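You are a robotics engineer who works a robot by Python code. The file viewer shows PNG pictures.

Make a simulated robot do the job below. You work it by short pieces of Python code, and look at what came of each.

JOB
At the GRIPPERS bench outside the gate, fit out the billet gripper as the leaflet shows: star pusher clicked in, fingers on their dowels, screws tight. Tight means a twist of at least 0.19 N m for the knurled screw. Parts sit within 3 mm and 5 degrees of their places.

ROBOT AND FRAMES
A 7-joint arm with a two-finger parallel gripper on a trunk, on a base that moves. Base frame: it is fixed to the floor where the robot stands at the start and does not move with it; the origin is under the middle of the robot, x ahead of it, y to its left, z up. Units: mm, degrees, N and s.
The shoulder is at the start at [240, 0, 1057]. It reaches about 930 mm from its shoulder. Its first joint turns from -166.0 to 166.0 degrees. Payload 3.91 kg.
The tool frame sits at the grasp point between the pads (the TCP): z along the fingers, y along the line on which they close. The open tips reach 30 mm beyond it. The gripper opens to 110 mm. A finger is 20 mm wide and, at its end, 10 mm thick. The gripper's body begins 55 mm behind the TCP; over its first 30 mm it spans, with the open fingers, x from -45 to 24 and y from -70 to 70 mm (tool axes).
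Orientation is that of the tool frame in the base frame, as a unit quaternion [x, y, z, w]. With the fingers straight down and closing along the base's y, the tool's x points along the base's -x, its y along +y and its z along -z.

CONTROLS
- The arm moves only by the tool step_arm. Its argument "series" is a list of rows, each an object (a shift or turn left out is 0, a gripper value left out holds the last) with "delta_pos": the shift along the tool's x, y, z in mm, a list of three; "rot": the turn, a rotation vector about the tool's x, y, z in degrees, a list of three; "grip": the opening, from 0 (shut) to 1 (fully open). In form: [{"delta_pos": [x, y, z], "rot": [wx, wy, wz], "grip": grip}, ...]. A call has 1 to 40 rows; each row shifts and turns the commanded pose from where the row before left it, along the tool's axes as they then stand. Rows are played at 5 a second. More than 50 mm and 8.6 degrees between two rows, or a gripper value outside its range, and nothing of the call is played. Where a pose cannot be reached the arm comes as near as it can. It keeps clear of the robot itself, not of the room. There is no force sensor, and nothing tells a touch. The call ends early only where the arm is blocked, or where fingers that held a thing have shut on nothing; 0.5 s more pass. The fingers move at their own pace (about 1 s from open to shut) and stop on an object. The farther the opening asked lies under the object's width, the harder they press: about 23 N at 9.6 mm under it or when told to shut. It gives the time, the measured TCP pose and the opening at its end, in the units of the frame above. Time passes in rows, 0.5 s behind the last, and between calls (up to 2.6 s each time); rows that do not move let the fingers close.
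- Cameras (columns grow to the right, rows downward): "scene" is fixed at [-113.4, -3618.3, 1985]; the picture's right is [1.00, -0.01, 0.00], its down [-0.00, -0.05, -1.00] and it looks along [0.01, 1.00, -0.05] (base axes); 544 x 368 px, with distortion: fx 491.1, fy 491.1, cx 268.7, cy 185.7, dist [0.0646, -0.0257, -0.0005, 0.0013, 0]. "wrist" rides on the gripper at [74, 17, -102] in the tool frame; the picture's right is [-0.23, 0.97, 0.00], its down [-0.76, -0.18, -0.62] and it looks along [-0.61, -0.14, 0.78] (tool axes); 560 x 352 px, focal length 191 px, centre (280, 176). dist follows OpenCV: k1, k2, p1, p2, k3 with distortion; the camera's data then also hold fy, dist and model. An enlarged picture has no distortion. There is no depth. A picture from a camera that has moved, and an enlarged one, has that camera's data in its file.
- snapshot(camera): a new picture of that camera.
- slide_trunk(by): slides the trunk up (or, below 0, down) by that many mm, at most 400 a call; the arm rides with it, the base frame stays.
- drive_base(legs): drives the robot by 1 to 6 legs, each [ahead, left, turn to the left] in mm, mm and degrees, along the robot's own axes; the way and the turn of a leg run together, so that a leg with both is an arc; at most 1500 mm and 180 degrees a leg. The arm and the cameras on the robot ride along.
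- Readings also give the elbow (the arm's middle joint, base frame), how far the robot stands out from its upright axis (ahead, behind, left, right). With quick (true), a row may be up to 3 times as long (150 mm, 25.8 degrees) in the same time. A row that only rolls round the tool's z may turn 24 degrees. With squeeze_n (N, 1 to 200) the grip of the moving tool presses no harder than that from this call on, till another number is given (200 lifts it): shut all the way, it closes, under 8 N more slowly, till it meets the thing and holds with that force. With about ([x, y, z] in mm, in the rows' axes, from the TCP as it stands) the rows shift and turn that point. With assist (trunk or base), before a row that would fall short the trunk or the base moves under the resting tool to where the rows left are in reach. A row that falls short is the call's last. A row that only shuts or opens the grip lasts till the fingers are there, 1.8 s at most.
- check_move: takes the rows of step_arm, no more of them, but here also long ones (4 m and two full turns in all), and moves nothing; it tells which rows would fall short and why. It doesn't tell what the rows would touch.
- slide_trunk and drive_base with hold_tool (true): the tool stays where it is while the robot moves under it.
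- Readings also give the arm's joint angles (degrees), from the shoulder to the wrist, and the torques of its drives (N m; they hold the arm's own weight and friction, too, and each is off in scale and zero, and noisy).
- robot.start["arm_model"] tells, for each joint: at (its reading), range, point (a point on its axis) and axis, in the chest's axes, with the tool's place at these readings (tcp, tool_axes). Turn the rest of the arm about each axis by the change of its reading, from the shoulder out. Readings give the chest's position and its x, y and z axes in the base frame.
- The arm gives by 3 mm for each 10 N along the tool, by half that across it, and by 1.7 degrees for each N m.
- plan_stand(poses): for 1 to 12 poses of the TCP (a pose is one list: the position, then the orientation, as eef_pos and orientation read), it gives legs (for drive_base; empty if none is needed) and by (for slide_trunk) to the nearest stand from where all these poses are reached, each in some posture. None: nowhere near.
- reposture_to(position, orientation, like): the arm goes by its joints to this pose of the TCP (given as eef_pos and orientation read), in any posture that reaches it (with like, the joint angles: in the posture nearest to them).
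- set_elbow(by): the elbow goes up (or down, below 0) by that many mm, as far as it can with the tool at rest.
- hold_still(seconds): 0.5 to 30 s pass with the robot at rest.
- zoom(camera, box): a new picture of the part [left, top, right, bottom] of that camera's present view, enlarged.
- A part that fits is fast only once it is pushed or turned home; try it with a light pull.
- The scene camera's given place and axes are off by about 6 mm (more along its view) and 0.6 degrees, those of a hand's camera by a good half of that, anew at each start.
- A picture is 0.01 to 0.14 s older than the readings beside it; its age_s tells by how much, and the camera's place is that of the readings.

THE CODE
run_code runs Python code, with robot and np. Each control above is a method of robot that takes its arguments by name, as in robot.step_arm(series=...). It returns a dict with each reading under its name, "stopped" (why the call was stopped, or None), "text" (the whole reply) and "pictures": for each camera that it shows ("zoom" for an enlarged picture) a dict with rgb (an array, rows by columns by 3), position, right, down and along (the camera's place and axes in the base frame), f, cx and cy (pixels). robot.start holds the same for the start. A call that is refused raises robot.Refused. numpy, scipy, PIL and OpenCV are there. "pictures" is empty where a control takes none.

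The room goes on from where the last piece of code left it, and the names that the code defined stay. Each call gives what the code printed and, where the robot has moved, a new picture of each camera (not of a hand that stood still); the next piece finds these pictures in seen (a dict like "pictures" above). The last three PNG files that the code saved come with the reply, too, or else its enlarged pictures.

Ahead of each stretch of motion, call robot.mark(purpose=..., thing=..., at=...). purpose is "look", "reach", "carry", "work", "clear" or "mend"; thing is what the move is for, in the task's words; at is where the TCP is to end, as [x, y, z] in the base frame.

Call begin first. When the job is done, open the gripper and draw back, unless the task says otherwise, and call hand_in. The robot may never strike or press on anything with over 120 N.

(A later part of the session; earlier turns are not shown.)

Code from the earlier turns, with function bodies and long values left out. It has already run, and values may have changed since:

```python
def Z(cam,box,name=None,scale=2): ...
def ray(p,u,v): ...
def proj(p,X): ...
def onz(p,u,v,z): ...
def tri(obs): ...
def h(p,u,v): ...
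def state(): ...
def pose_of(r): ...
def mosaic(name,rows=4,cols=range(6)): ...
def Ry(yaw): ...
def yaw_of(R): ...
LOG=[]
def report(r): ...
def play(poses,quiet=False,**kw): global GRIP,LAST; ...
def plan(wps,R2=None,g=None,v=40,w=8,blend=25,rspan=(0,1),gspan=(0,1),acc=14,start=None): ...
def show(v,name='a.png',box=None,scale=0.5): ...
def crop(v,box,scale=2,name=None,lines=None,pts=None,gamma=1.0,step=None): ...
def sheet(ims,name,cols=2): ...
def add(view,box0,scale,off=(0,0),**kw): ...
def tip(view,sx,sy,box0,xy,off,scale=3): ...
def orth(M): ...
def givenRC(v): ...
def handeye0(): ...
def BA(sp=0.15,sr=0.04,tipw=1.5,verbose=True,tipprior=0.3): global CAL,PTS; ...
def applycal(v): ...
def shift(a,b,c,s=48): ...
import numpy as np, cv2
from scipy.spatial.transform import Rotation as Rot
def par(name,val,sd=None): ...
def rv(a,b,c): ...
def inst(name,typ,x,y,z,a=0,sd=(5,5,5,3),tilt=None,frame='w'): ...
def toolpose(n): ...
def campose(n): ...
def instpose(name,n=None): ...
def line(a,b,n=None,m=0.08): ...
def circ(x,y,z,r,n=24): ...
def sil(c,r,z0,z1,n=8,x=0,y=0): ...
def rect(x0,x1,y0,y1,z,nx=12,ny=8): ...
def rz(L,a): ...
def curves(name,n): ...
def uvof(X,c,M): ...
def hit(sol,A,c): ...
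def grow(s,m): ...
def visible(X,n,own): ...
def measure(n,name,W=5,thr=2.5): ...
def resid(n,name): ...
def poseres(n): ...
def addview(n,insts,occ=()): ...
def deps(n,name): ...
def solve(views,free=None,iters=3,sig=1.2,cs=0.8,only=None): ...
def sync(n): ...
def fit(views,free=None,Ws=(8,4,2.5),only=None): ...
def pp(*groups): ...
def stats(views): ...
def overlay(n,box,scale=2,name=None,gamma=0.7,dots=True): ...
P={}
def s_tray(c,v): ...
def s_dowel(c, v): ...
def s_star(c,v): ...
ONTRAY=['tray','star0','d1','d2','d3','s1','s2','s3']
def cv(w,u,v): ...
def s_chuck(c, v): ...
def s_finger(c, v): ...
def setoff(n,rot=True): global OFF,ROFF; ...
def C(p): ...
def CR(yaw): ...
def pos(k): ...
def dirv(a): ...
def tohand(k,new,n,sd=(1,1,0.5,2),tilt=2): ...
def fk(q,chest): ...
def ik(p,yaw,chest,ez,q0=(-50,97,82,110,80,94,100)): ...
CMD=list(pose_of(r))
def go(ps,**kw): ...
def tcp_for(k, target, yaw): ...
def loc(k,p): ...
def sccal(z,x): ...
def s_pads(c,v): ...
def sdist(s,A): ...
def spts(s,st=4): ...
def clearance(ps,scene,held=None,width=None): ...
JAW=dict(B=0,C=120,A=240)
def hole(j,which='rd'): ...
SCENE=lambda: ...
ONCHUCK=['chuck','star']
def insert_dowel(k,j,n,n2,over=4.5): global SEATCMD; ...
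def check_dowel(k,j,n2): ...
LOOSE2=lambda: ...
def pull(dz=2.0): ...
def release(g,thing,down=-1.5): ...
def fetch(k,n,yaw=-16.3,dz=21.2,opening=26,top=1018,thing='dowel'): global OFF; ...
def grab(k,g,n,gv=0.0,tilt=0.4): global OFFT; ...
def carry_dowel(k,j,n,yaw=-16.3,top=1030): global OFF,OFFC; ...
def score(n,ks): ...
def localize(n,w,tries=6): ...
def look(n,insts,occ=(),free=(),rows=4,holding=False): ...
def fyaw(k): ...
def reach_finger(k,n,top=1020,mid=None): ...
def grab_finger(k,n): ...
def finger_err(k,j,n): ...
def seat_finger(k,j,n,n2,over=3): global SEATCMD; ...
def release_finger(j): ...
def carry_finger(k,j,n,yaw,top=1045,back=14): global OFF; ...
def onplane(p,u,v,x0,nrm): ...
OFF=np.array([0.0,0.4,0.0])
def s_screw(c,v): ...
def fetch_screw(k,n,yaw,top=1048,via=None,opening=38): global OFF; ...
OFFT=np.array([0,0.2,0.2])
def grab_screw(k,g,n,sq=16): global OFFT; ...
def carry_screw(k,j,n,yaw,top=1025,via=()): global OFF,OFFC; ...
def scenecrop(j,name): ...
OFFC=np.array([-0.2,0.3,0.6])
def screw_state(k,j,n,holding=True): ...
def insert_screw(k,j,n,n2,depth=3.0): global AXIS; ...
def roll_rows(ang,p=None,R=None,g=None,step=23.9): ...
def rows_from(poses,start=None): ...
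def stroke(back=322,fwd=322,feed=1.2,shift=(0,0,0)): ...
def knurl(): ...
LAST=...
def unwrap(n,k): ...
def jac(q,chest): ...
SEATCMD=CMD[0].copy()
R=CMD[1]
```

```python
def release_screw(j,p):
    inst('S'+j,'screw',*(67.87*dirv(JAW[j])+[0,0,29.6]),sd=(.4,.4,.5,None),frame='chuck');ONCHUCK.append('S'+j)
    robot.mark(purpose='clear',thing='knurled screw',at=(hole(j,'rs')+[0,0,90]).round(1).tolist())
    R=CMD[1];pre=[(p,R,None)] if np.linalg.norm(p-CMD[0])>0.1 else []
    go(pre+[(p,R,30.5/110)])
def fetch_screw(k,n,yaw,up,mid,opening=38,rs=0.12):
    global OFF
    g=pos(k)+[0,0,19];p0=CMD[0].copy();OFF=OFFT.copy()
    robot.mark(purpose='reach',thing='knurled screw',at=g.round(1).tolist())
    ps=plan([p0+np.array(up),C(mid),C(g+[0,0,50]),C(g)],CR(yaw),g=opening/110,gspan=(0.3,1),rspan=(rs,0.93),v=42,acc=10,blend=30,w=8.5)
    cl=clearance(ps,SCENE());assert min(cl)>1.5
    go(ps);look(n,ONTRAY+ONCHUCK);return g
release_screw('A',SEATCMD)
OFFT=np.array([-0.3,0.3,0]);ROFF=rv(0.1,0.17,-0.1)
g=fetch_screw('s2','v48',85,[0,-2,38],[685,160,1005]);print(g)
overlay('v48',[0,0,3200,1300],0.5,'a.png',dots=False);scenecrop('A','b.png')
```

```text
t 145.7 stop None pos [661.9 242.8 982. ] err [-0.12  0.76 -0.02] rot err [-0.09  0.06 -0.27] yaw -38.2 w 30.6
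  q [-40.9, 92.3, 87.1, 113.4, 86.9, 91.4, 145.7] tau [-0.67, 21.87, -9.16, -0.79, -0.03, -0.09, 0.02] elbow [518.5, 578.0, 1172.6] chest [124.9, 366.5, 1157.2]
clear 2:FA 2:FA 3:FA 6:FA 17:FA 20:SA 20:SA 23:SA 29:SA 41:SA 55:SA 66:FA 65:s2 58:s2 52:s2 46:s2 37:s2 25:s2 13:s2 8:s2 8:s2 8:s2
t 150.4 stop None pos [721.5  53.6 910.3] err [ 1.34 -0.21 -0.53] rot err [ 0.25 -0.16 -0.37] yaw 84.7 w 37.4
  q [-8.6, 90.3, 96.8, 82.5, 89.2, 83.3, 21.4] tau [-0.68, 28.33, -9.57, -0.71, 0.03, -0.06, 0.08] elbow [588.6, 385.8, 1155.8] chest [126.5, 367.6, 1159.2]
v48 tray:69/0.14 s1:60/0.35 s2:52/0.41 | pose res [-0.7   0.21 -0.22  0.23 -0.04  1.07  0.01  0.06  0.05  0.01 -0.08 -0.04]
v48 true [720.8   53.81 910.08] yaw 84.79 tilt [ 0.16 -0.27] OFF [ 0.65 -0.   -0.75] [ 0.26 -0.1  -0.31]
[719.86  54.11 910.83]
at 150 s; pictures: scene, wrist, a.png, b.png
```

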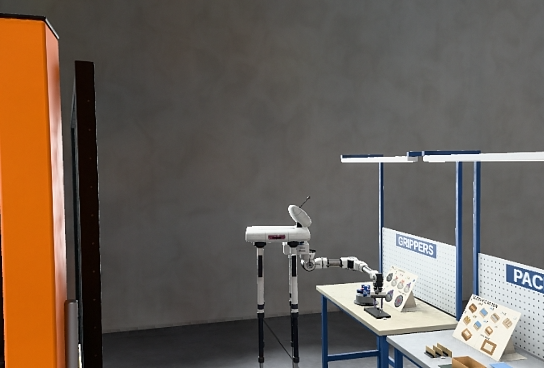

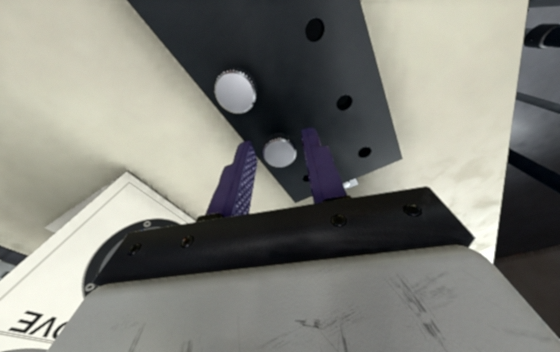

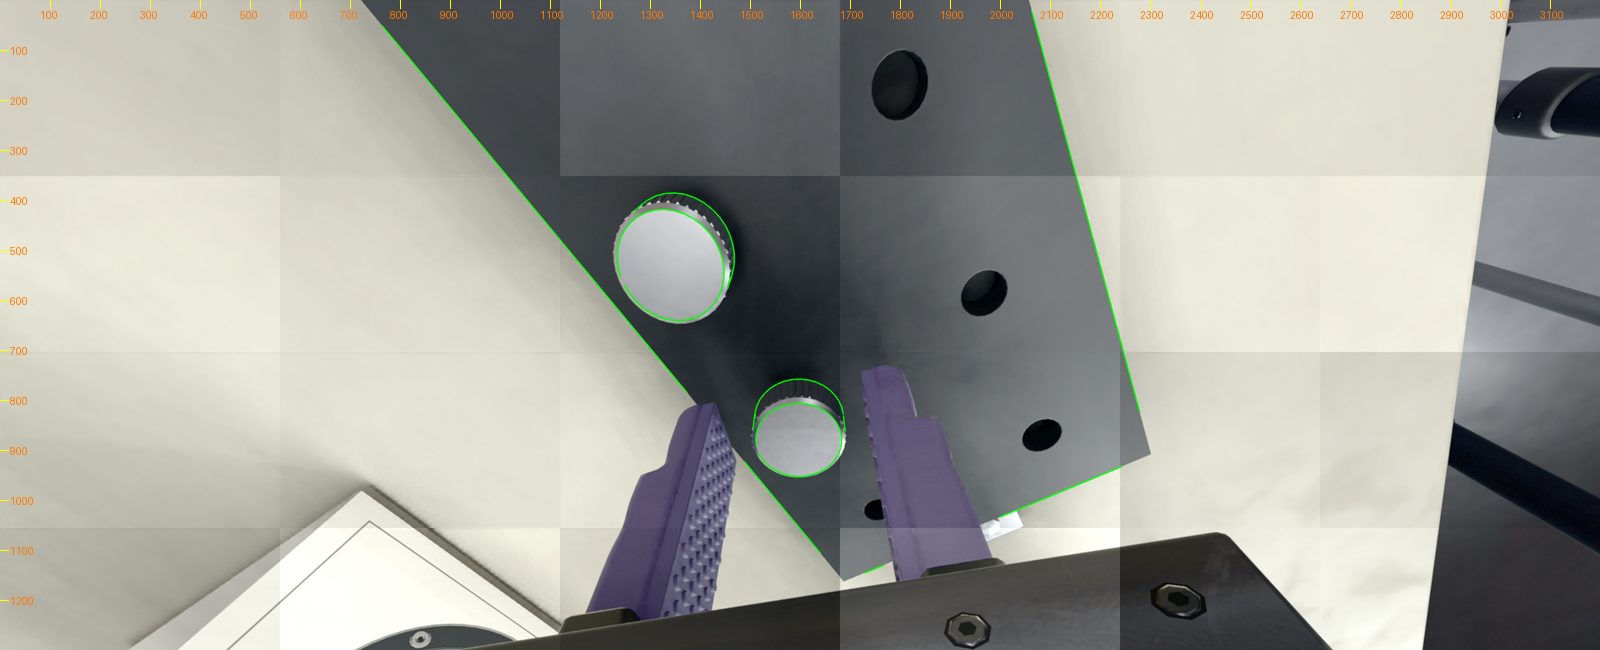

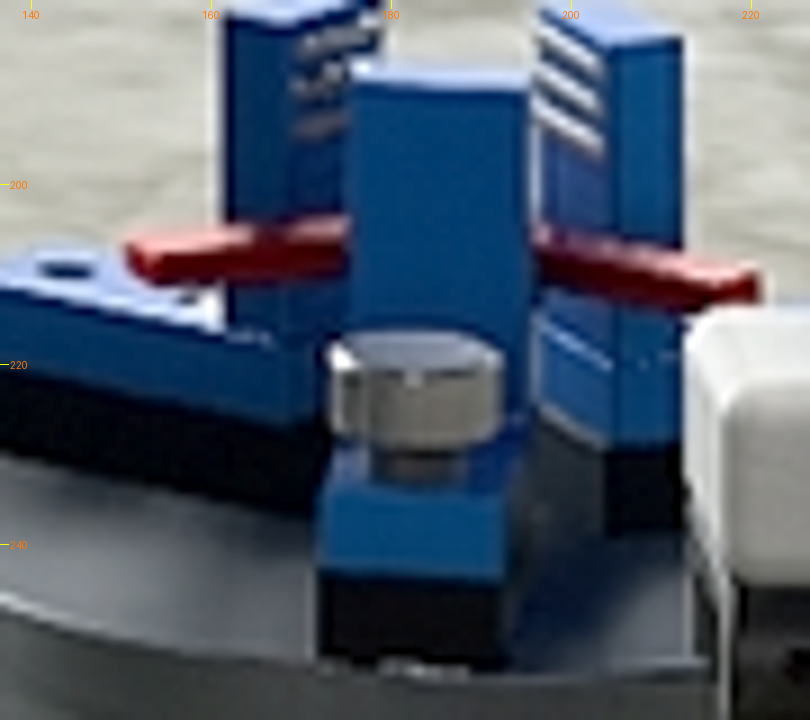

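```python
def carry_screw(k,j,n,yaw,via,top=1025):
    global OFF,OFFC
    OFF=OFFC.copy()
    hv=tcp_for(k,hole(j,'rs')+[0,0,12+4.5+36],yaw);p0=CMD[0].copy()
    ps=plan([p0+[0,0,55]]+[C(x) for x in via]+[C([hv[0],hv[1],top+8]),C(hv)],CR(yaw),rspan=(0.05,0.95),v=42,acc=9,blend=30,w=8.5)
    cl=clearance(ps,SCENE(),k);assert min(cl[3:-2])>6
    robot.mark(purpose='carry',thing='knurled screw',at=(hv-[0,0,17]).round(1).tolist())
    go(ps);look(n,ONCHUCK+ONTRAY+[k],free=[k,'F'+j],holding=True);pp(k,'F'+j);OFFC=OFF.copy()
    o,R=instpose(k,n);print('tip-hole',o+R@[0,0,-36]-hole(j,'rs'),'finger hole - jaw hole',loc('F'+j,[P['FINGER.ds'],0,0])-hole(j,'rs'))
    overlay(n,[600,0,2600,1300],0.75,'a.png',dots=False);scenecrop(j,'b.png')
grab_screw('s2',g,'v49',sq=200);assert 21<LAST['grip_width']<25.5
OFFC=np.array([-0.1,0.1,0.2]);ROFF=rv(0.1,0.1,-0.1)
carry_screw('s2H','B','v50',208,[[745,200,1022]])
```

```text
t 151.3 stop None pos [720.8  53.7 910.5] err [ 1.59 -0.41 -1.09] rot err [ 0.25 -0.16 -0.37] yaw 84.7 w 22.7
  q [-8.6, 90.3, 96.8, 82.8, 89.2, 83.3, 21.2] tau [-0.41, 28.62, -9.6, -1.25, 0.05, -0.06, 0.0] elbow [588.6, 385.8, 1155.8] chest [126.5, 367.6, 1159.1]
v49 tray:67/0.15 s1:62/0.32 | pose res [-0.92  0.27 -0.37 -0.15 -0.23  0.64 -0.01  0.05  0.01 -0.01 -0.05  0.07]
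v49 true [719.88  53.97 910.13] yaw 84.75 tilt [ 0.14 -0.28] OFF [ 0.67 -0.14 -1.46] [ 0.24 -0.11 -0.35]
s2H x=0.08(0.00) y=0.12(0.00) z=-18.30(0.00) rx=0.27(0.00) ry=0.16(0.00)
s2H x=0.08(0.10) y=0.01(0.05) z=-18.27(0.17) rx=0.21(0.27) ry=0.05(0.25)
v49 tray:67/0.15 s1:62/0.32 s2H:41/0.25 | pose res [-0.92  0.27 -0.37 -0.15 -0.23  0.64 -0.01  0.05  0.01 -0.01 -0.05  0.07]
clear -8:tray -4:tray 5:tray 20:tray 37:tray 52:tray 60:tray 68:tray 75:tray 74:chuck 65:chuck 51:star 40:star 30:star 20:FB 19:FB 21:FB 19:FB 9:FB 5:FB
t 155.7 stop None pos [ 750.   322.8 1005.4] err [ 3.07 -0.31  0.81] rot err [ 0.13 -0.01 -0.22] yaw -152.1 w 22.7
  q [-44.1, 102.9, 94.0, 97.7, 77.9, 84.4, -80.4] tau [0.21, 24.65, -9.51, -3.05, 0.08, -0.07, 0.01] elbow [500.0, 588.8, 1235.8] chest [126.5, 367.6, 1159.1]
v50 chuck:97/0.28 star:3/0.28 FC:4/0.34 FB:38/0.32 tray:115/0.14 s1:63/0.21 s2H:47/0.36 | pose res [-2.39  0.23 -0.86  0.72 -0.17 -0.49  0.12 -0.06 -0.01  0.07  0.04  0.08]
v50 true [ 747.61  323.03 1004.54] yaw -152.13 tilt [ 0.15 -0.17] OFF [ 0.69 -0.09 -0.06] [ 0.25 -0.07 -0.23]
s2H x=0.09(0.10) y=0.04(0.05) z=-18.23(0.17) rx=0.22(0.26) ry=0.21(0.24)
FB x=41.33(0.12) y=-0.48(0.07) z=11.78(0.15) a=-0.46(0.13)
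tip-hole [ 1.13 -0.13 16.29] finger hole - jaw hole [-0.44 -0.81 11.78]
at 156 s; pictures: scene, wrist, a.png, b.png
```

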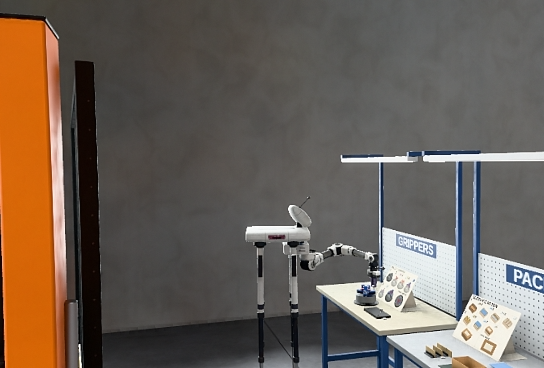

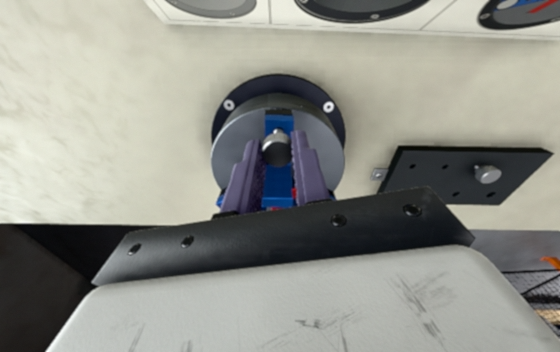

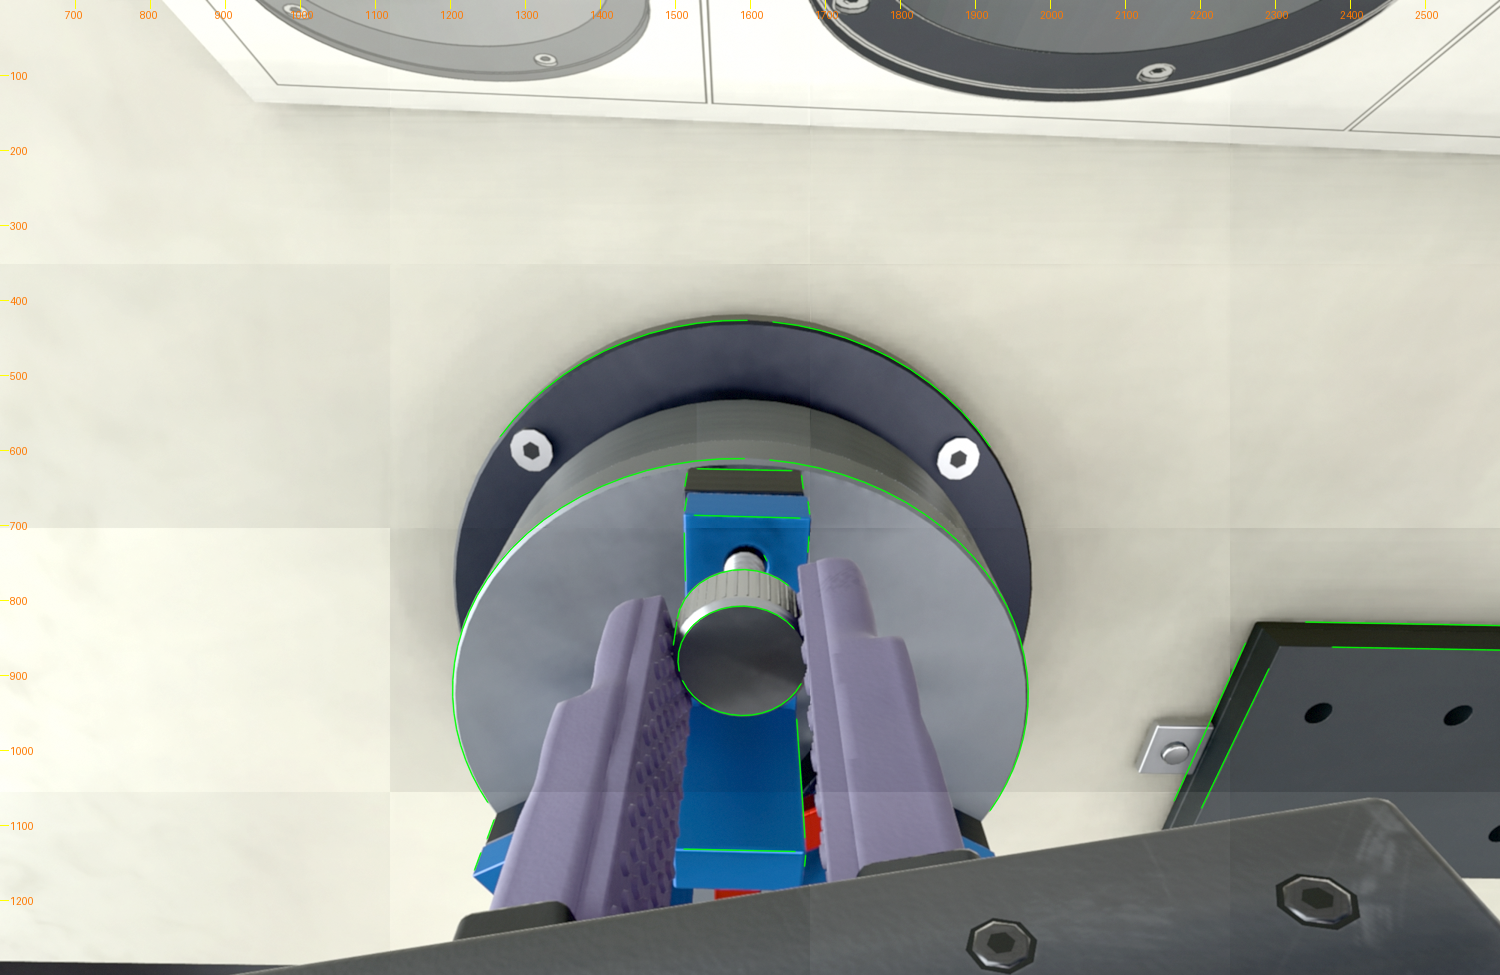

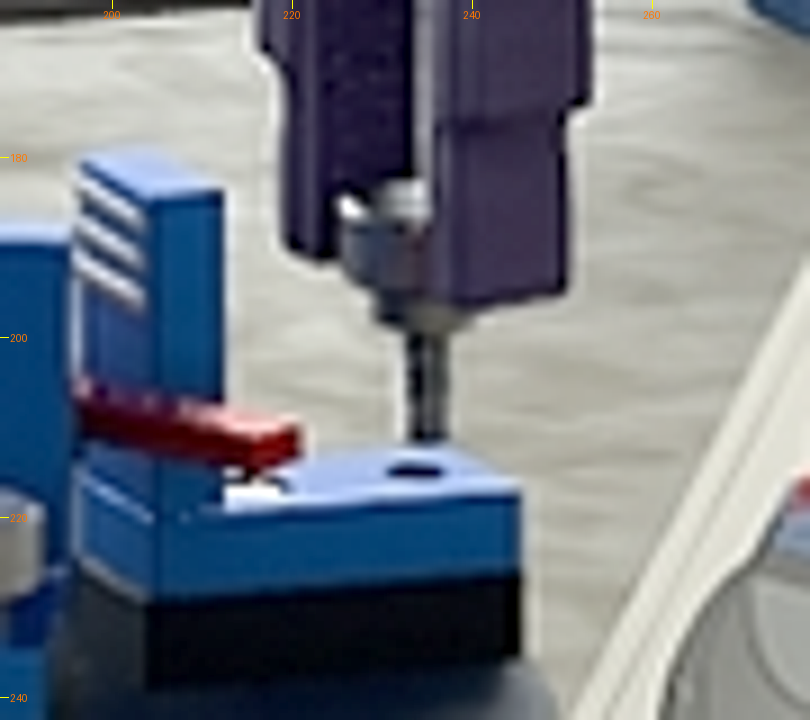

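```python
def insert_screw(k,j,n,n2,depth=3.0):
    global AXIS
    o,R=instpose(k,n);e=o+R@[0,0,-36]-hole(j,'rs');assert np.hypot(*e[:2])<3 and e[2]>13.5
    f=(loc('F'+j,[P['FINGER.ds'],0,0])-hole(j,'rs'))*[1,1,0]
    AXIS=CMD[0]-e;Rs=CMD[1]
    robot.mark(purpose='carry',thing='knurled screw',at=(AXIS+OFF).round(1).tolist())
    go([(AXIS+[0,0,z]+f*w,Rs,None) for z,w in((e[2]-1.2,.8),(12.7,.8),(10.5,.8),(7,.4),(3.5,0),(0.8,0),(-1.2,0),(-depth,0))])
    screw_state(k,j,n2);overlay(n2,[1200,400,2000,1100],1.2,'a.png',dots=False);scenecrop(j,'b.png')
insert_screw('s2H','B','v50','v51')
```

```text
t 157.5 stop None pos [747.2 322.4 987.7] err [ 1.4  -0.84  2.4 ] rot err [ 0.13 -0.01 -0.33] yaw -152.2 w 22.5
  q [-44.1, 101.7, 95.4, 98.3, 79.3, 83.0, -80.8] tau [0.44, 22.1, -7.24, -2.36, 0.1, -0.09, -0.03] elbow [506.2, 587.3, 1228.9] chest [126.3, 367.6, 1159.3]
v51 chuck:98/0.34 FC:4/0.44 FB:34/0.47 tray:108/0.20 s1:62/0.20 s2Hv51:49/0.44 | pose res [-0.91  0.64 -0.62  1.43 -0.39  0.69  0.06 -0.1   0.07  0.12  0.06 -0.02]
v51 true [746.29 323.04 987.08] yaw -152.16 tilt [ 0.09 -0.21] OFF [ 0.5  -0.2   1.78] [ 0.19 -0.11 -0.26]
s2Hv51 x=-0.57(0.17) y=0.15(0.08) z=-18.08(0.34) rx=0.02(0.26) ry=-0.04(0.24)
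FB x=41.13(0.12) y=-0.43(0.07) z=11.86(0.18) a=-0.03(0.12)
head top - jaw hole [ 0.18  0.03 34.98] if no slip [-0.46 -0.17 34.83]
at 158 s; pictures: scene, wrist, a.png, b.png
```

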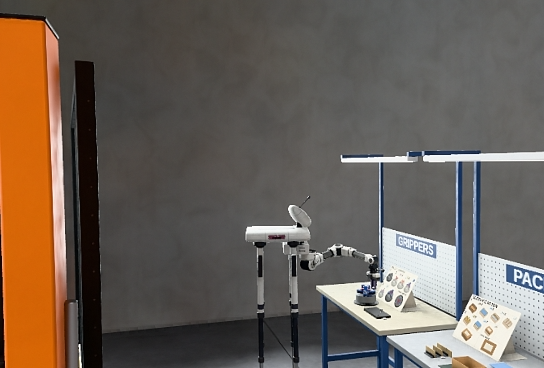

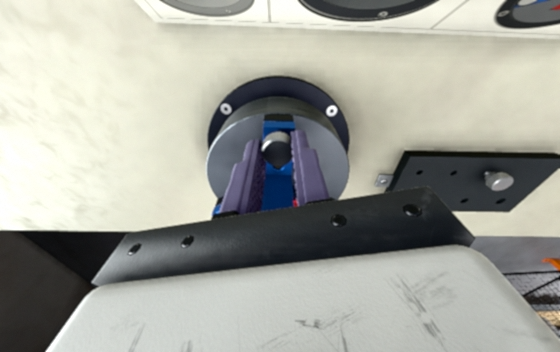

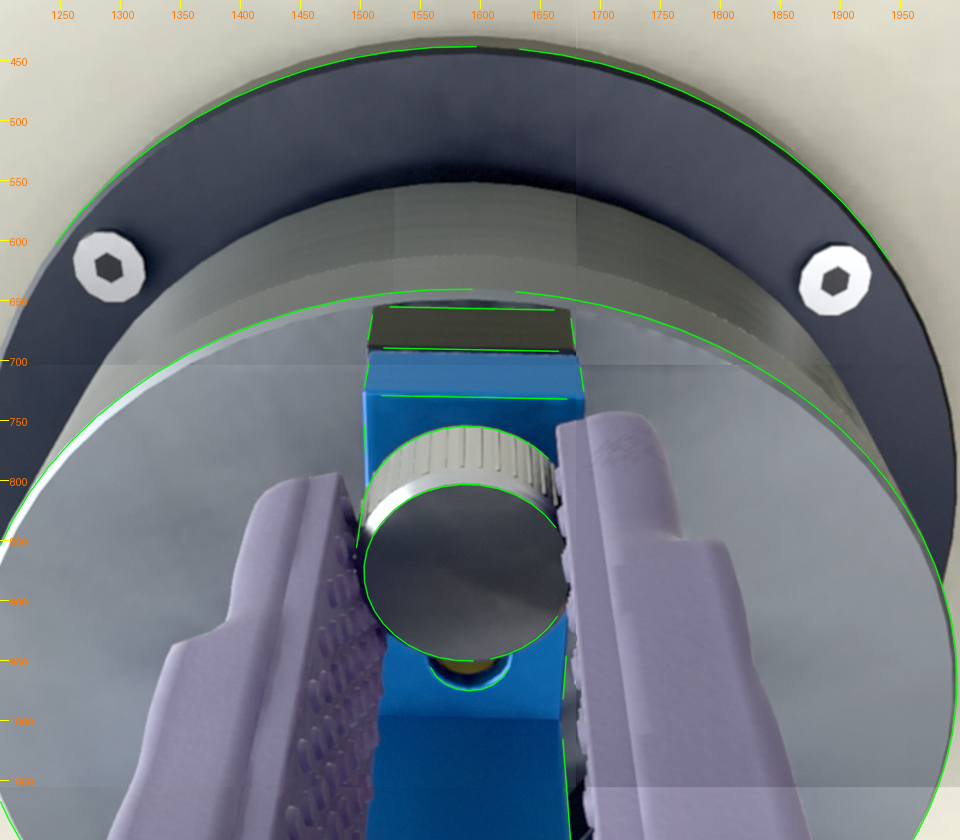

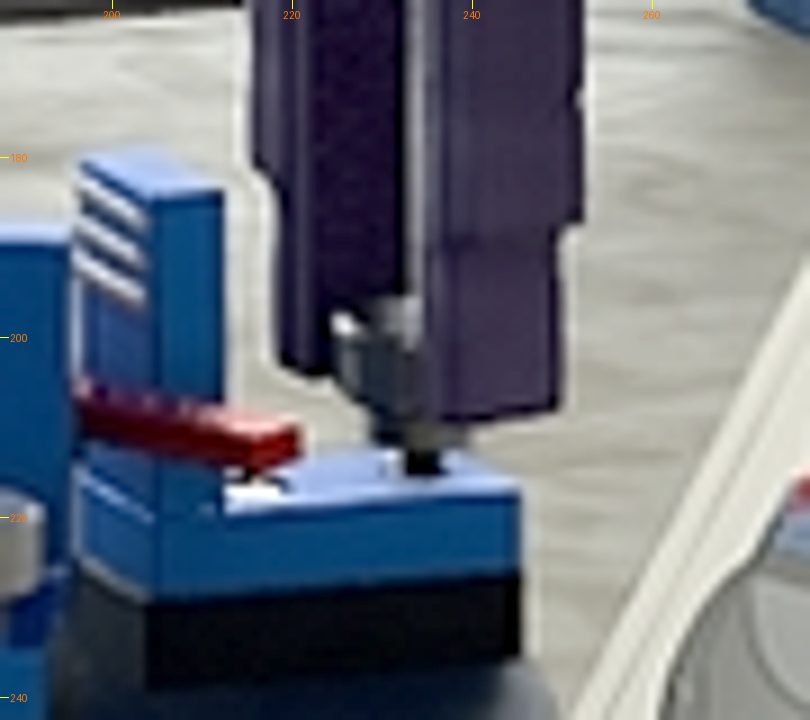

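```python
robot.mark(purpose='work',thing='knurled screw',at=(hole('B','rs')+[0,0,48]).round(1).tolist())
r=go(roll_rows(243));TURN=243
screw_state('s2H','B','v52');overlay('v52',[1200,400,2000,1100],1.2,'a.png',dots=False);scenecrop('B','b.png')
```

```text
t 160.3 stop None pos [747.1 323.3 986. ] err [1.3  0.06 0.7 ] rot err [ 0.13  0.21 -0.27] yaw -35.2 w 22.5
  q [-44.1, 94.2, 88.7, 97.9, 85.7, 91.0, 161.3] tau [1.23, 23.43, -9.08, -0.28, -0.22, -0.4, 0.05] elbow [507.1, 591.5, 1187.7] chest [124.7, 367.0, 1158.2]
v52 chuck:66/0.30 star:93/0.46 FC:60/0.70 FA:30/0.99 FB:70/0.45 SA:19/1.06 tray:88/0.35 s2Hv52:48/0.40 | pose res [ 0.12 -0.61  0.34  0.11  0.01  0.01  0.12  0.02  0.22 -0.01 -0.06  0.28]
v52 true [747.22 322.69 986.34] yaw -34.95 tilt [0.16 0.13] OFF [ 1.42 -0.55  1.04] [ 0.26  0.23 -0.05]
s2Hv52 x=-0.52(0.17) y=0.09(0.07) z=-18.24(0.33) rx=-0.02(0.26) ry=0.01(0.24)
FB x=41.43(0.04) y=-0.11(0.08) z=11.80(0.15) a=-0.42(0.13)
head top - jaw hole [ 0.04 -0.05 34.09] if no slip [ 0.51 -0.44 34.1 ]
at 160 s; pictures: scene, wrist, a.png, b.png
```

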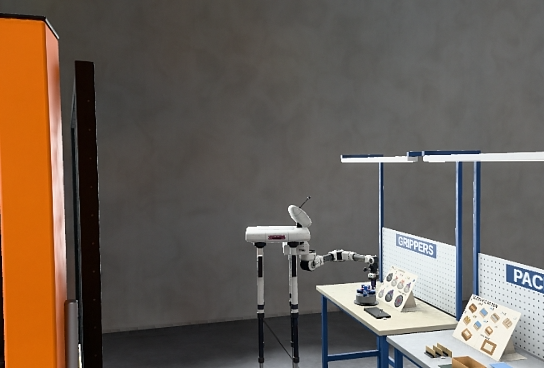

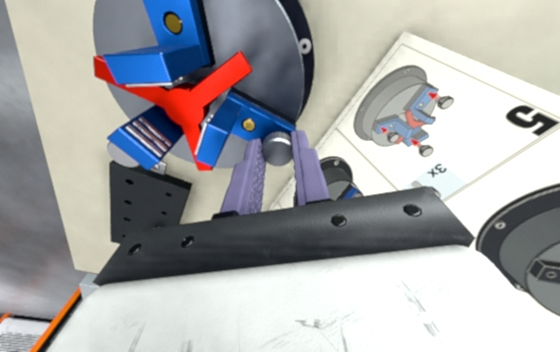

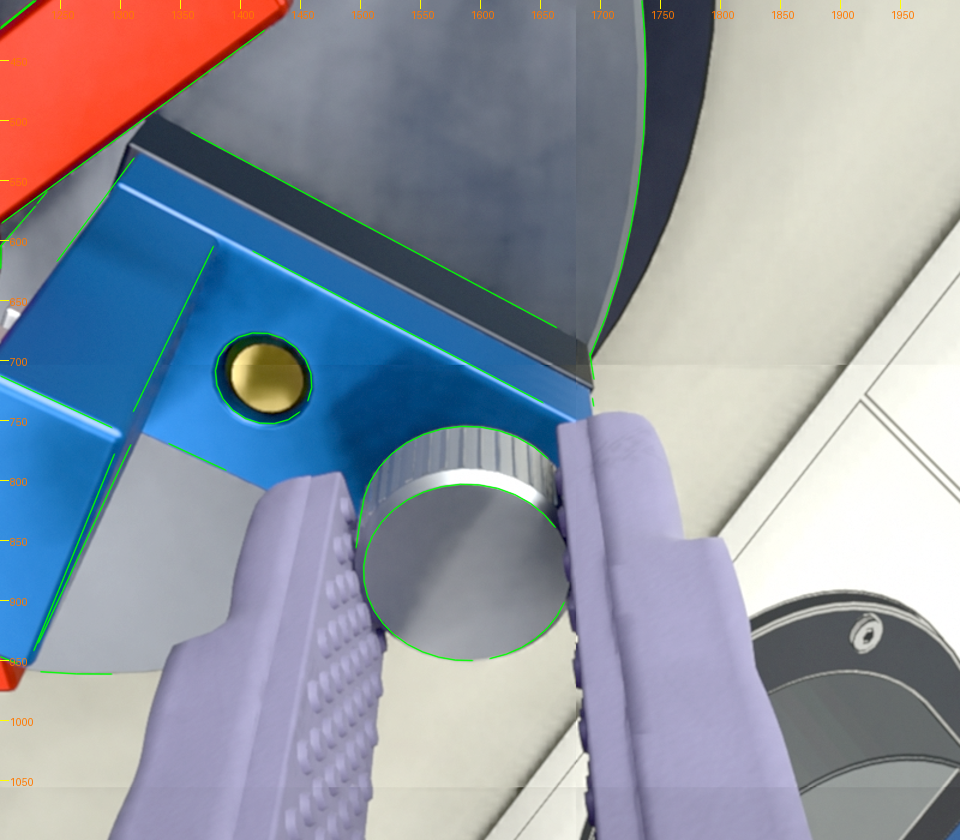

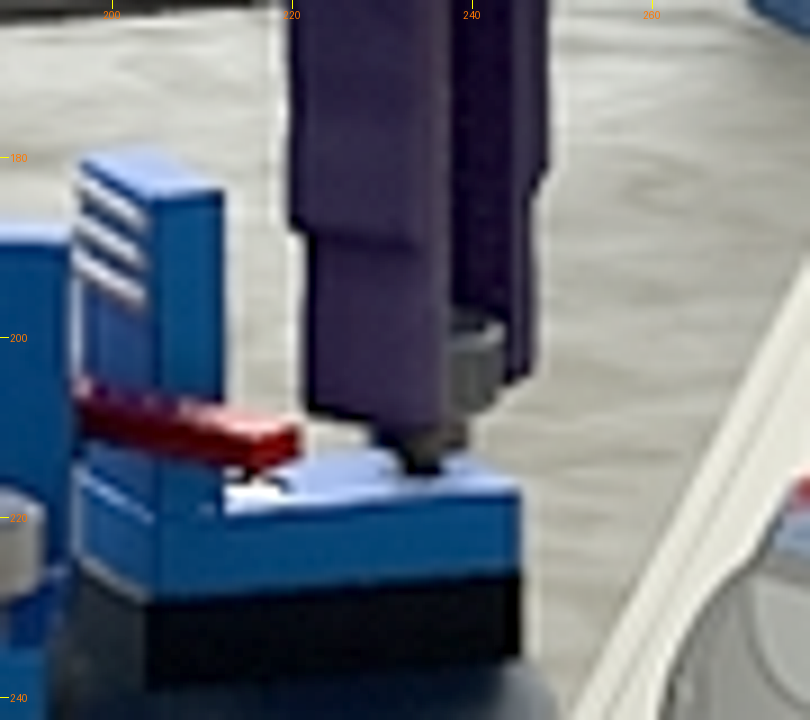

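```python
def headz(k,j,n): return (instpose(k+n,n)[0]-hole(j,'rs'))[2]
def run_strokes(k,j,names,z0,shift=(0,0,0)):
    global TURN
    for i,n in enumerate(names):
        r=stroke(feed=1.1,shift=shift if i==0 else (0,0,0));TURN+=322
        screw_state(k,j,n);z=headz(k,j,n)
        assert not r['stopped'] and 0.6<z0-z<1.7,(z0,z)
        z0=z
    overlay(n,[1200,400,2000,1100],1.2,'a.png',dots=False);scenecrop(j,'b.png');print('turned',TURN)
run_strokes('s2H','B',['v53','v54','v55'],34.09,shift=(0.5,0,0.3))
```

```text
t 168.7 stop None pos [746.3 322.4 985.4] err [ 0.   -0.84  0.9 ] rot err [ 0.32  0.03 -0.38] yaw -35.3 w 22.5
  q [-44.2, 92.9, 88.2, 98.2, 87.0, 91.4, 161.2] tau [-0.35, 25.0, -9.54, -1.07, 0.0, -0.05, -0.04] elbow [506.3, 592.8, 1178.1] chest [124.3, 366.9, 1158.5]
v53 chuck:66/0.19 star:94/0.35 FC:53/0.57 FA:28/1.36 FB:69/0.61 SA:16/1.52 tray:85/0.18 s2Hv53:47/0.40 | pose res [ 0.82  0.35 -1.   -0.2   0.99  0.15 -0.01  0.    0.09 -0.03  0.04  0.01]
v53 true [747.12 322.75 984.4 ] yaw -35.19 tilt [ 0.21 -0.07] OFF [ 0.82 -0.49 -0.1 ] [ 0.31  0.03 -0.29]
s2Hv53 x=-0.46(0.17) y=0.10(0.07) z=-17.35(0.33) rx=-0.05(0.26) ry=0.00(0.24)
FB x=41.55(0.04) y=-0.07(0.08) z=11.93(0.15) a=-0.50(0.13)
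head top - jaw hole [ 0.06  0.   33.04] if no slip [ 0.47 -0.36 32.16]
t 177.4 stop None pos [748.9 322.1 983.3] err [ 2.6  -1.14 -0.1 ] rot err [-0.   -0.23 -0.38] yaw -35.3 w 23.0
  q [-44.3, 92.4, 88.1, 98.4, 87.5, 91.3, 161.2] tau [-0.56, 24.9, -8.76, -0.3, -0.58, 0.58, 0.04] elbow [506.4, 597.3, 1177.6] chest [126.0, 366.9, 1161.0]
v54 chuck:66/0.33 star:91/0.48 FC:55/0.60 FA:29/1.06 FB:69/0.49 SA:17/1.18 tray:82/0.22 s2Hv54:49/0.48 | pose res [-1.38  0.36  0.42 -0.56  0.46  0.27  0.03  0.02  0.03 -0.01  0.05  0.15]
v54 true [747.52 322.46 983.72] yaw -35.25 tilt [-0.08 -0.31] OFF [ 1.23 -0.78  0.32] [ 0.02 -0.21 -0.35]
s2Hv54 x=-0.98(0.16) y=0.04(0.07) z=-18.01(0.30) rx=-0.07(0.27) ry=0.17(0.24)
FB x=41.59(0.04) y=-0.07(0.08) z=11.90(0.15) a=-0.60(0.14)
head top - jaw hole [ 0.08 -0.13 31.68] if no slip [ 0.96 -0.74 31.47]
t 185.4 stop None pos [747.3 323.6 982.1] err [ 1.    0.36 -0.2 ] rot err [ 0.07 -0.01 -0.38] yaw -35.3 w 22.6
  q [-44.4, 92.3, 88.7, 98.3, 87.5, 90.9, 161.2] tau [-0.16, 24.8, -9.55, -0.86, 0.12, -0.05, 0.02] elbow [507.0, 595.6, 1180.7] chest [126.1, 366.7, 1164.0]
v55 chuck:68/0.35 star:89/0.36 FC:50/0.47 FA:28/1.37 FB:69/0.40 SA:17/1.39 tray:80/0.19 s2Hv55:51/0.42 | pose res [-0.27 -0.68 -0.   -0.74  0.71 -0.28 -0.01  0.07  0.09 -0.04 -0.01  0.01]
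v55 true [747.03 322.92 982.1 ] yaw -35.18 tilt [-0.04 -0.04] OFF [ 0.74 -0.32 -0.21] [ 0.06  0.06 -0.28]
s2Hv55 x=-0.33(0.16) y=0.07(0.07) z=-17.31(0.31) rx=-0.05(0.26) ry=0.09(0.24)
FB x=41.63(0.04) y=-0.08(0.08) z=11.90(0.15) a=-0.49(0.14)
head top - jaw hole [ 0.06 -0.   30.77] if no slip [ 0.38 -0.27 29.85]
turned 1209
at 185 s; pictures: scene, wrist, a.png, b.png
```

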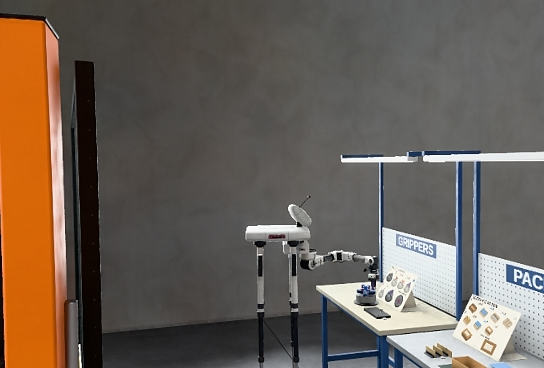

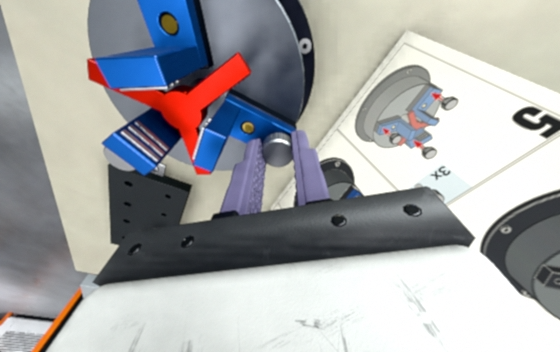

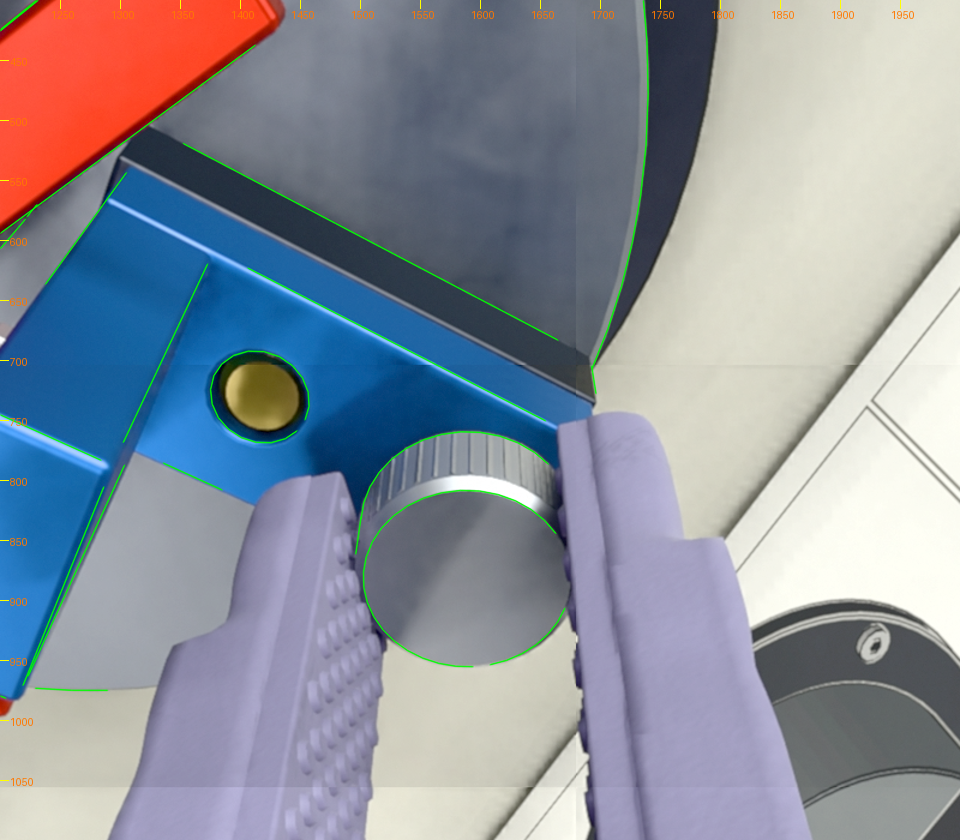

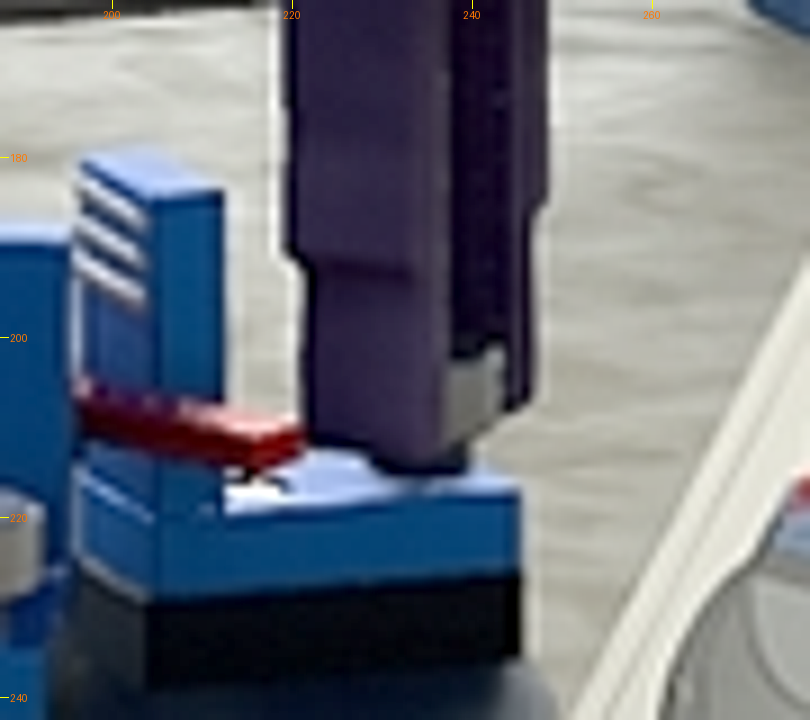

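```python
def last_stroke(k,j,n1,n2,total=1492):
    global TURN
    p=CMD[0].copy();R=CMD[1];slow=[12,10,8,7,6,5,4,3];fast=total-TURN-sum(slow)
    ps=[(p,R,30.5/110)]+roll_rows(-322,p,R);R=ps[-1][1]
    ps+=[(p,R,0.0)];p=p-[0,0,0.9];nf=int(np.ceil((fast-8)/23.9))
    ps+=[(p,R@rv(0,0,a),None) for a in np.cumsum([8]+[(fast-8)/nf]*nf+slow)]
    r=go(ps);TURN=total;screw_state(k,j,n1)
    assert not r['stopped']
    R=CMD[1];r=go([(p,R@rv(0,0,a),None) for a in(1.5,3,4.5)]);TURN+=4.5;screw_state(k,j,n2)
    sheet([unwrap(n,k+n) for n in(n1,n2)],'c.png',cols=1);overlay(n2,[1200,400,2000,1100],1.2,'a.png',dots=False);scenecrop(j,'b.png')
last_stroke('s2H','B','v56','v57')
```

```text
t 194.4 stop None pos [746.9 323.5 981.9] err [0.6  0.26 0.5 ] rot err [ 0.22 -0.12  0.37] yaw 4.5 w 23.0
  q [-44.3, 93.6, 88.9, 98.4, 86.4, 90.6, 121.6] tau [0.03, 24.59, -9.69, -1.01, 0.01, 0.05, 0.19] elbow [504.4, 593.3, 1180.3] chest [125.3, 366.3, 1156.9]
v56 chuck:57/0.53 star:78/0.42 FC:29/0.67 FA:53/0.84 FB:52/0.38 SA:46/0.88 tray:73/0.27 s1:37/0.19 s2Hv56:49/0.41 | pose res [-0.1  -0.49  0.02 -0.42  0.8  -0.08 -0.07  0.07 -0.07 -0.04 -0.09  0.04]
v56 true [746.8  323.01 981.92] yaw 4.40 tilt [ 0.06 -0.16] OFF [ 0.51 -0.24  0.52] [ 0.16 -0.06  0.3 ]
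s2Hv56 x=0.02(0.16) y=0.07(0.07) z=-18.00(0.31) rx=-0.07(0.26) ry=0.02(0.23)
FB x=41.65(0.05) y=-0.29(0.05) z=11.75(0.14) a=-0.29(0.11)
head top - jaw hole [ 0.11 -0.06 29.9 ] if no slip [ 0.18 -0.09 29.67]
t 195.3 stop None pos [747.4 323.5 981.9] err [1.1  0.26 0.5 ] rot err [0.21 0.1  0.06] yaw -0.3 w 23.0
  q [-44.3, 93.6, 88.8, 98.2, 86.4, 90.7, 126.4] tau [-0.11, 24.88, -9.63, -0.57, 0.05, 0.05, 0.11] elbow [509.1, 593.2, 1183.2] chest [125.4, 366.3, 1156.9]
v57 chuck:65/0.47 star:90/0.28 FC:19/0.75 FA:53/0.99 FB:58/0.68 SA:30/1.43 tray:80/0.08 s1:64/0.20 s2Hv57:49/0.42 | pose res [-0.12 -0.41  0.14 -0.36  0.17 -0.93 -0.06  0.01  0.03 -0.02 -0.07  0.02]
v57 true [747.28 323.09 982.04] yaw -0.32 tilt [0.06 0.01] OFF [ 0.99 -0.16  0.64] [0.16 0.11 0.08]
s2Hv57 x=-0.34(0.17) y=0.03(0.07) z=-18.21(0.32) rx=-0.05(0.26) ry=0.02(0.24)
FB x=41.73(0.05) y=-0.35(0.06) z=11.84(0.14) a=-0.77(0.11)
head top - jaw hole [ 0.18 -0.02 29.81] if no slip [ 0.62 -0.02 29.8 ]
v56 best N 42 phase 1.1912260314911292 cam az 170.25274946911688
v57 best N 42 phase 1.184435114666283 cam az 165.39580698781424
at 195 s; pictures: scene, wrist, c.png, a.png, b.png
```

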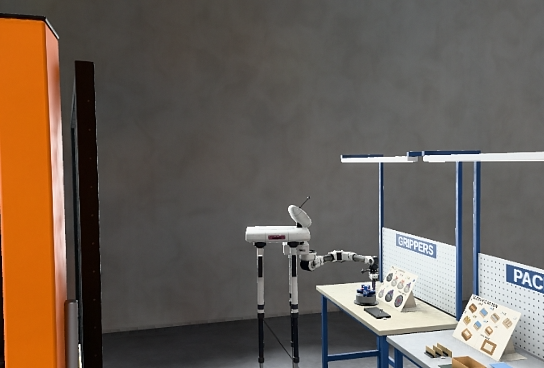

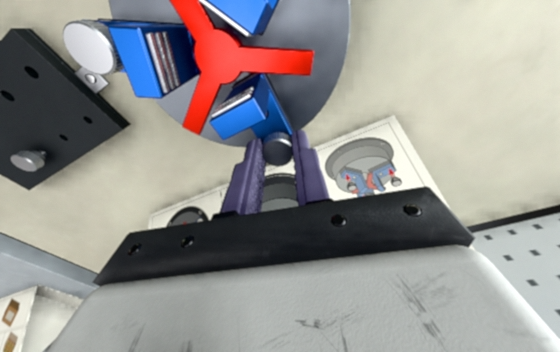

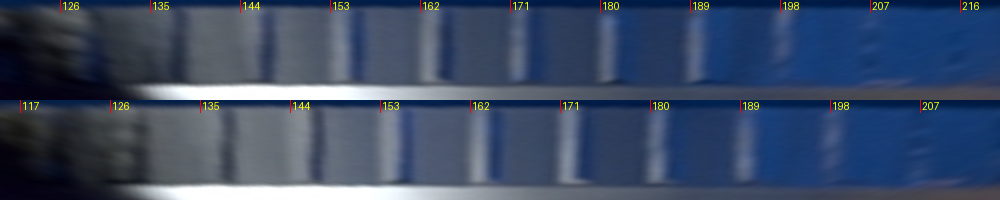

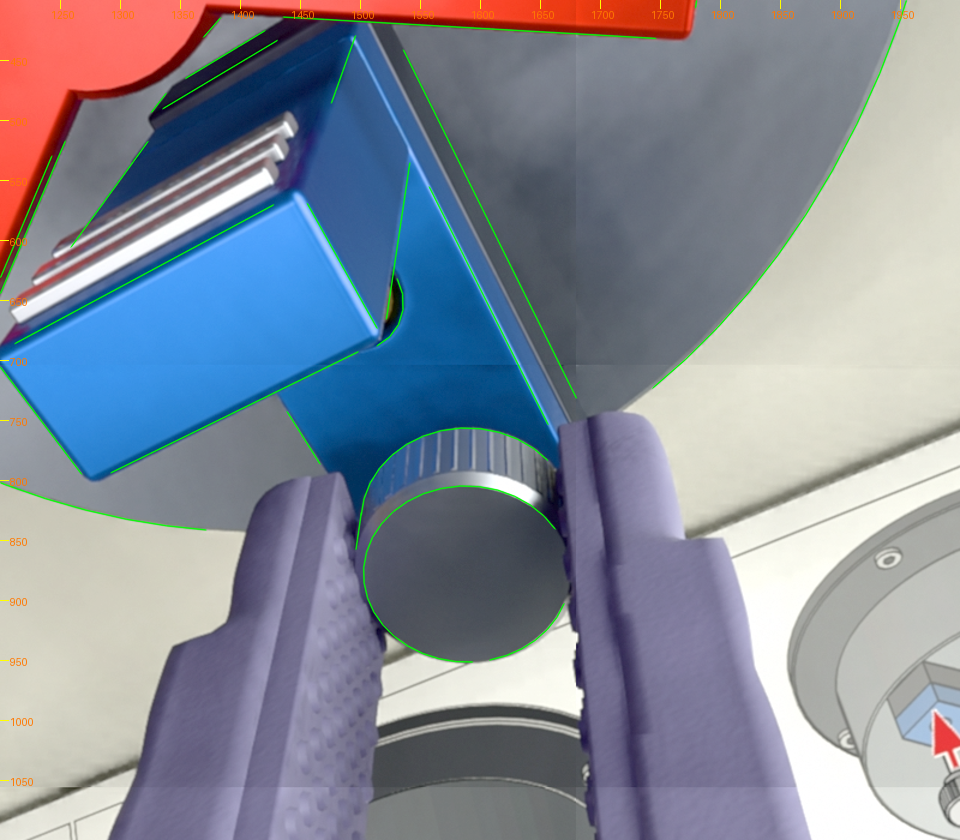

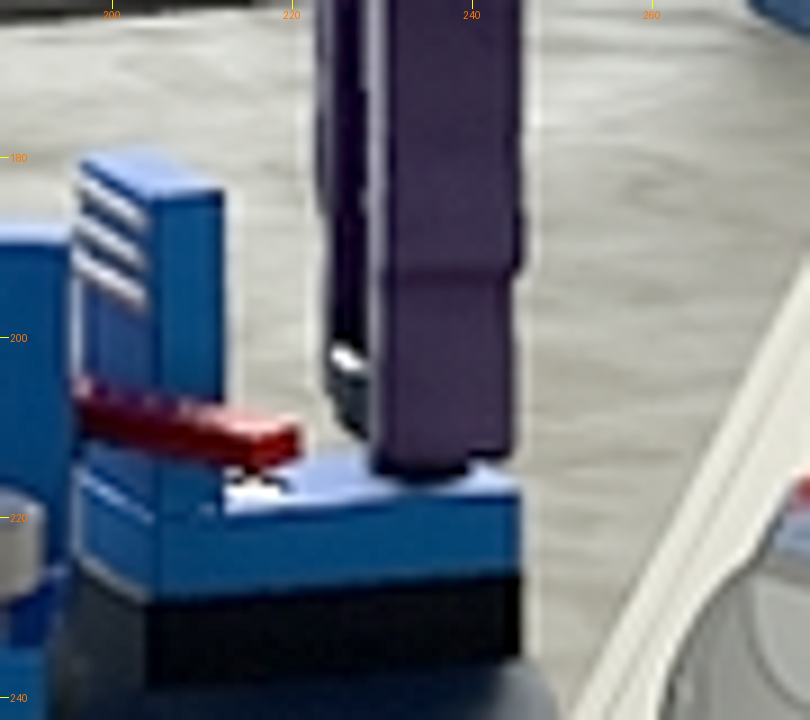

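```python
release_screw('B',CMD[0].copy())
OFFT=np.array([0.3,0.0,-0.5])
g=fetch_screw('s1','v58',100,[3,0,42],[752,215,1020]);print(g)
overlay('v58',[0,0,3200,1300],0.5,'a.png',dots=False);scenecrop('B','b.png')
```

```text
t 196.0 stop None pos [747.4 323.5 981.9] err [1.1  0.26 0.5 ] rot err [ 0.1   0.1  -0.06] yaw -0.5 w 30.5
  q [-44.3, 93.6, 88.8, 98.2, 86.4, 90.7, 126.5] tau [-0.38, 25.44, -9.44, -1.14, -0.01, 0.02, -0.03] elbow [509.1, 593.2, 1183.2] chest [125.4, 366.3, 1156.9]
clear 4:SB 4:SB 10:SB 24:SB 23:FB 28:FB 35:star 47:star 65:star 77:chuck 91:tray 79:s1 60:s1 46:s1 29:s1 12:s1 8:s1 8:s1
t 200.0 stop None pos [731.8   5.9 911.3] err [ 0.39  0.41 -0.03] rot err [ 0.26  0.11 -0.12] yaw 100.0 w 37.6
  q [-0.2, 90.2, 97.3, 72.0, 87.6, 83.3, 8.3] tau [-0.61, 30.36, -8.79, -0.57, 0.03, -0.12, 0.03] elbow [584.8, 333.2, 1154.9] chest [125.7, 366.6, 1161.3]
v58 tray:58/0.13 s1:56/0.49 | pose res [-0.41  0.35  0.18  0.77  0.18  0.34 -0.06  0.01  0.06  0.07 -0.08 -0.05]
v58 true [731.39   6.25 911.48] yaw 100.04 tilt [0.1  0.03] OFF [-0.01  0.76  0.14] [ 0.2   0.13 -0.06]
[731.71   5.49 910.83]
at 200 s; pictures: scene, wrist, a.png, b.png
```

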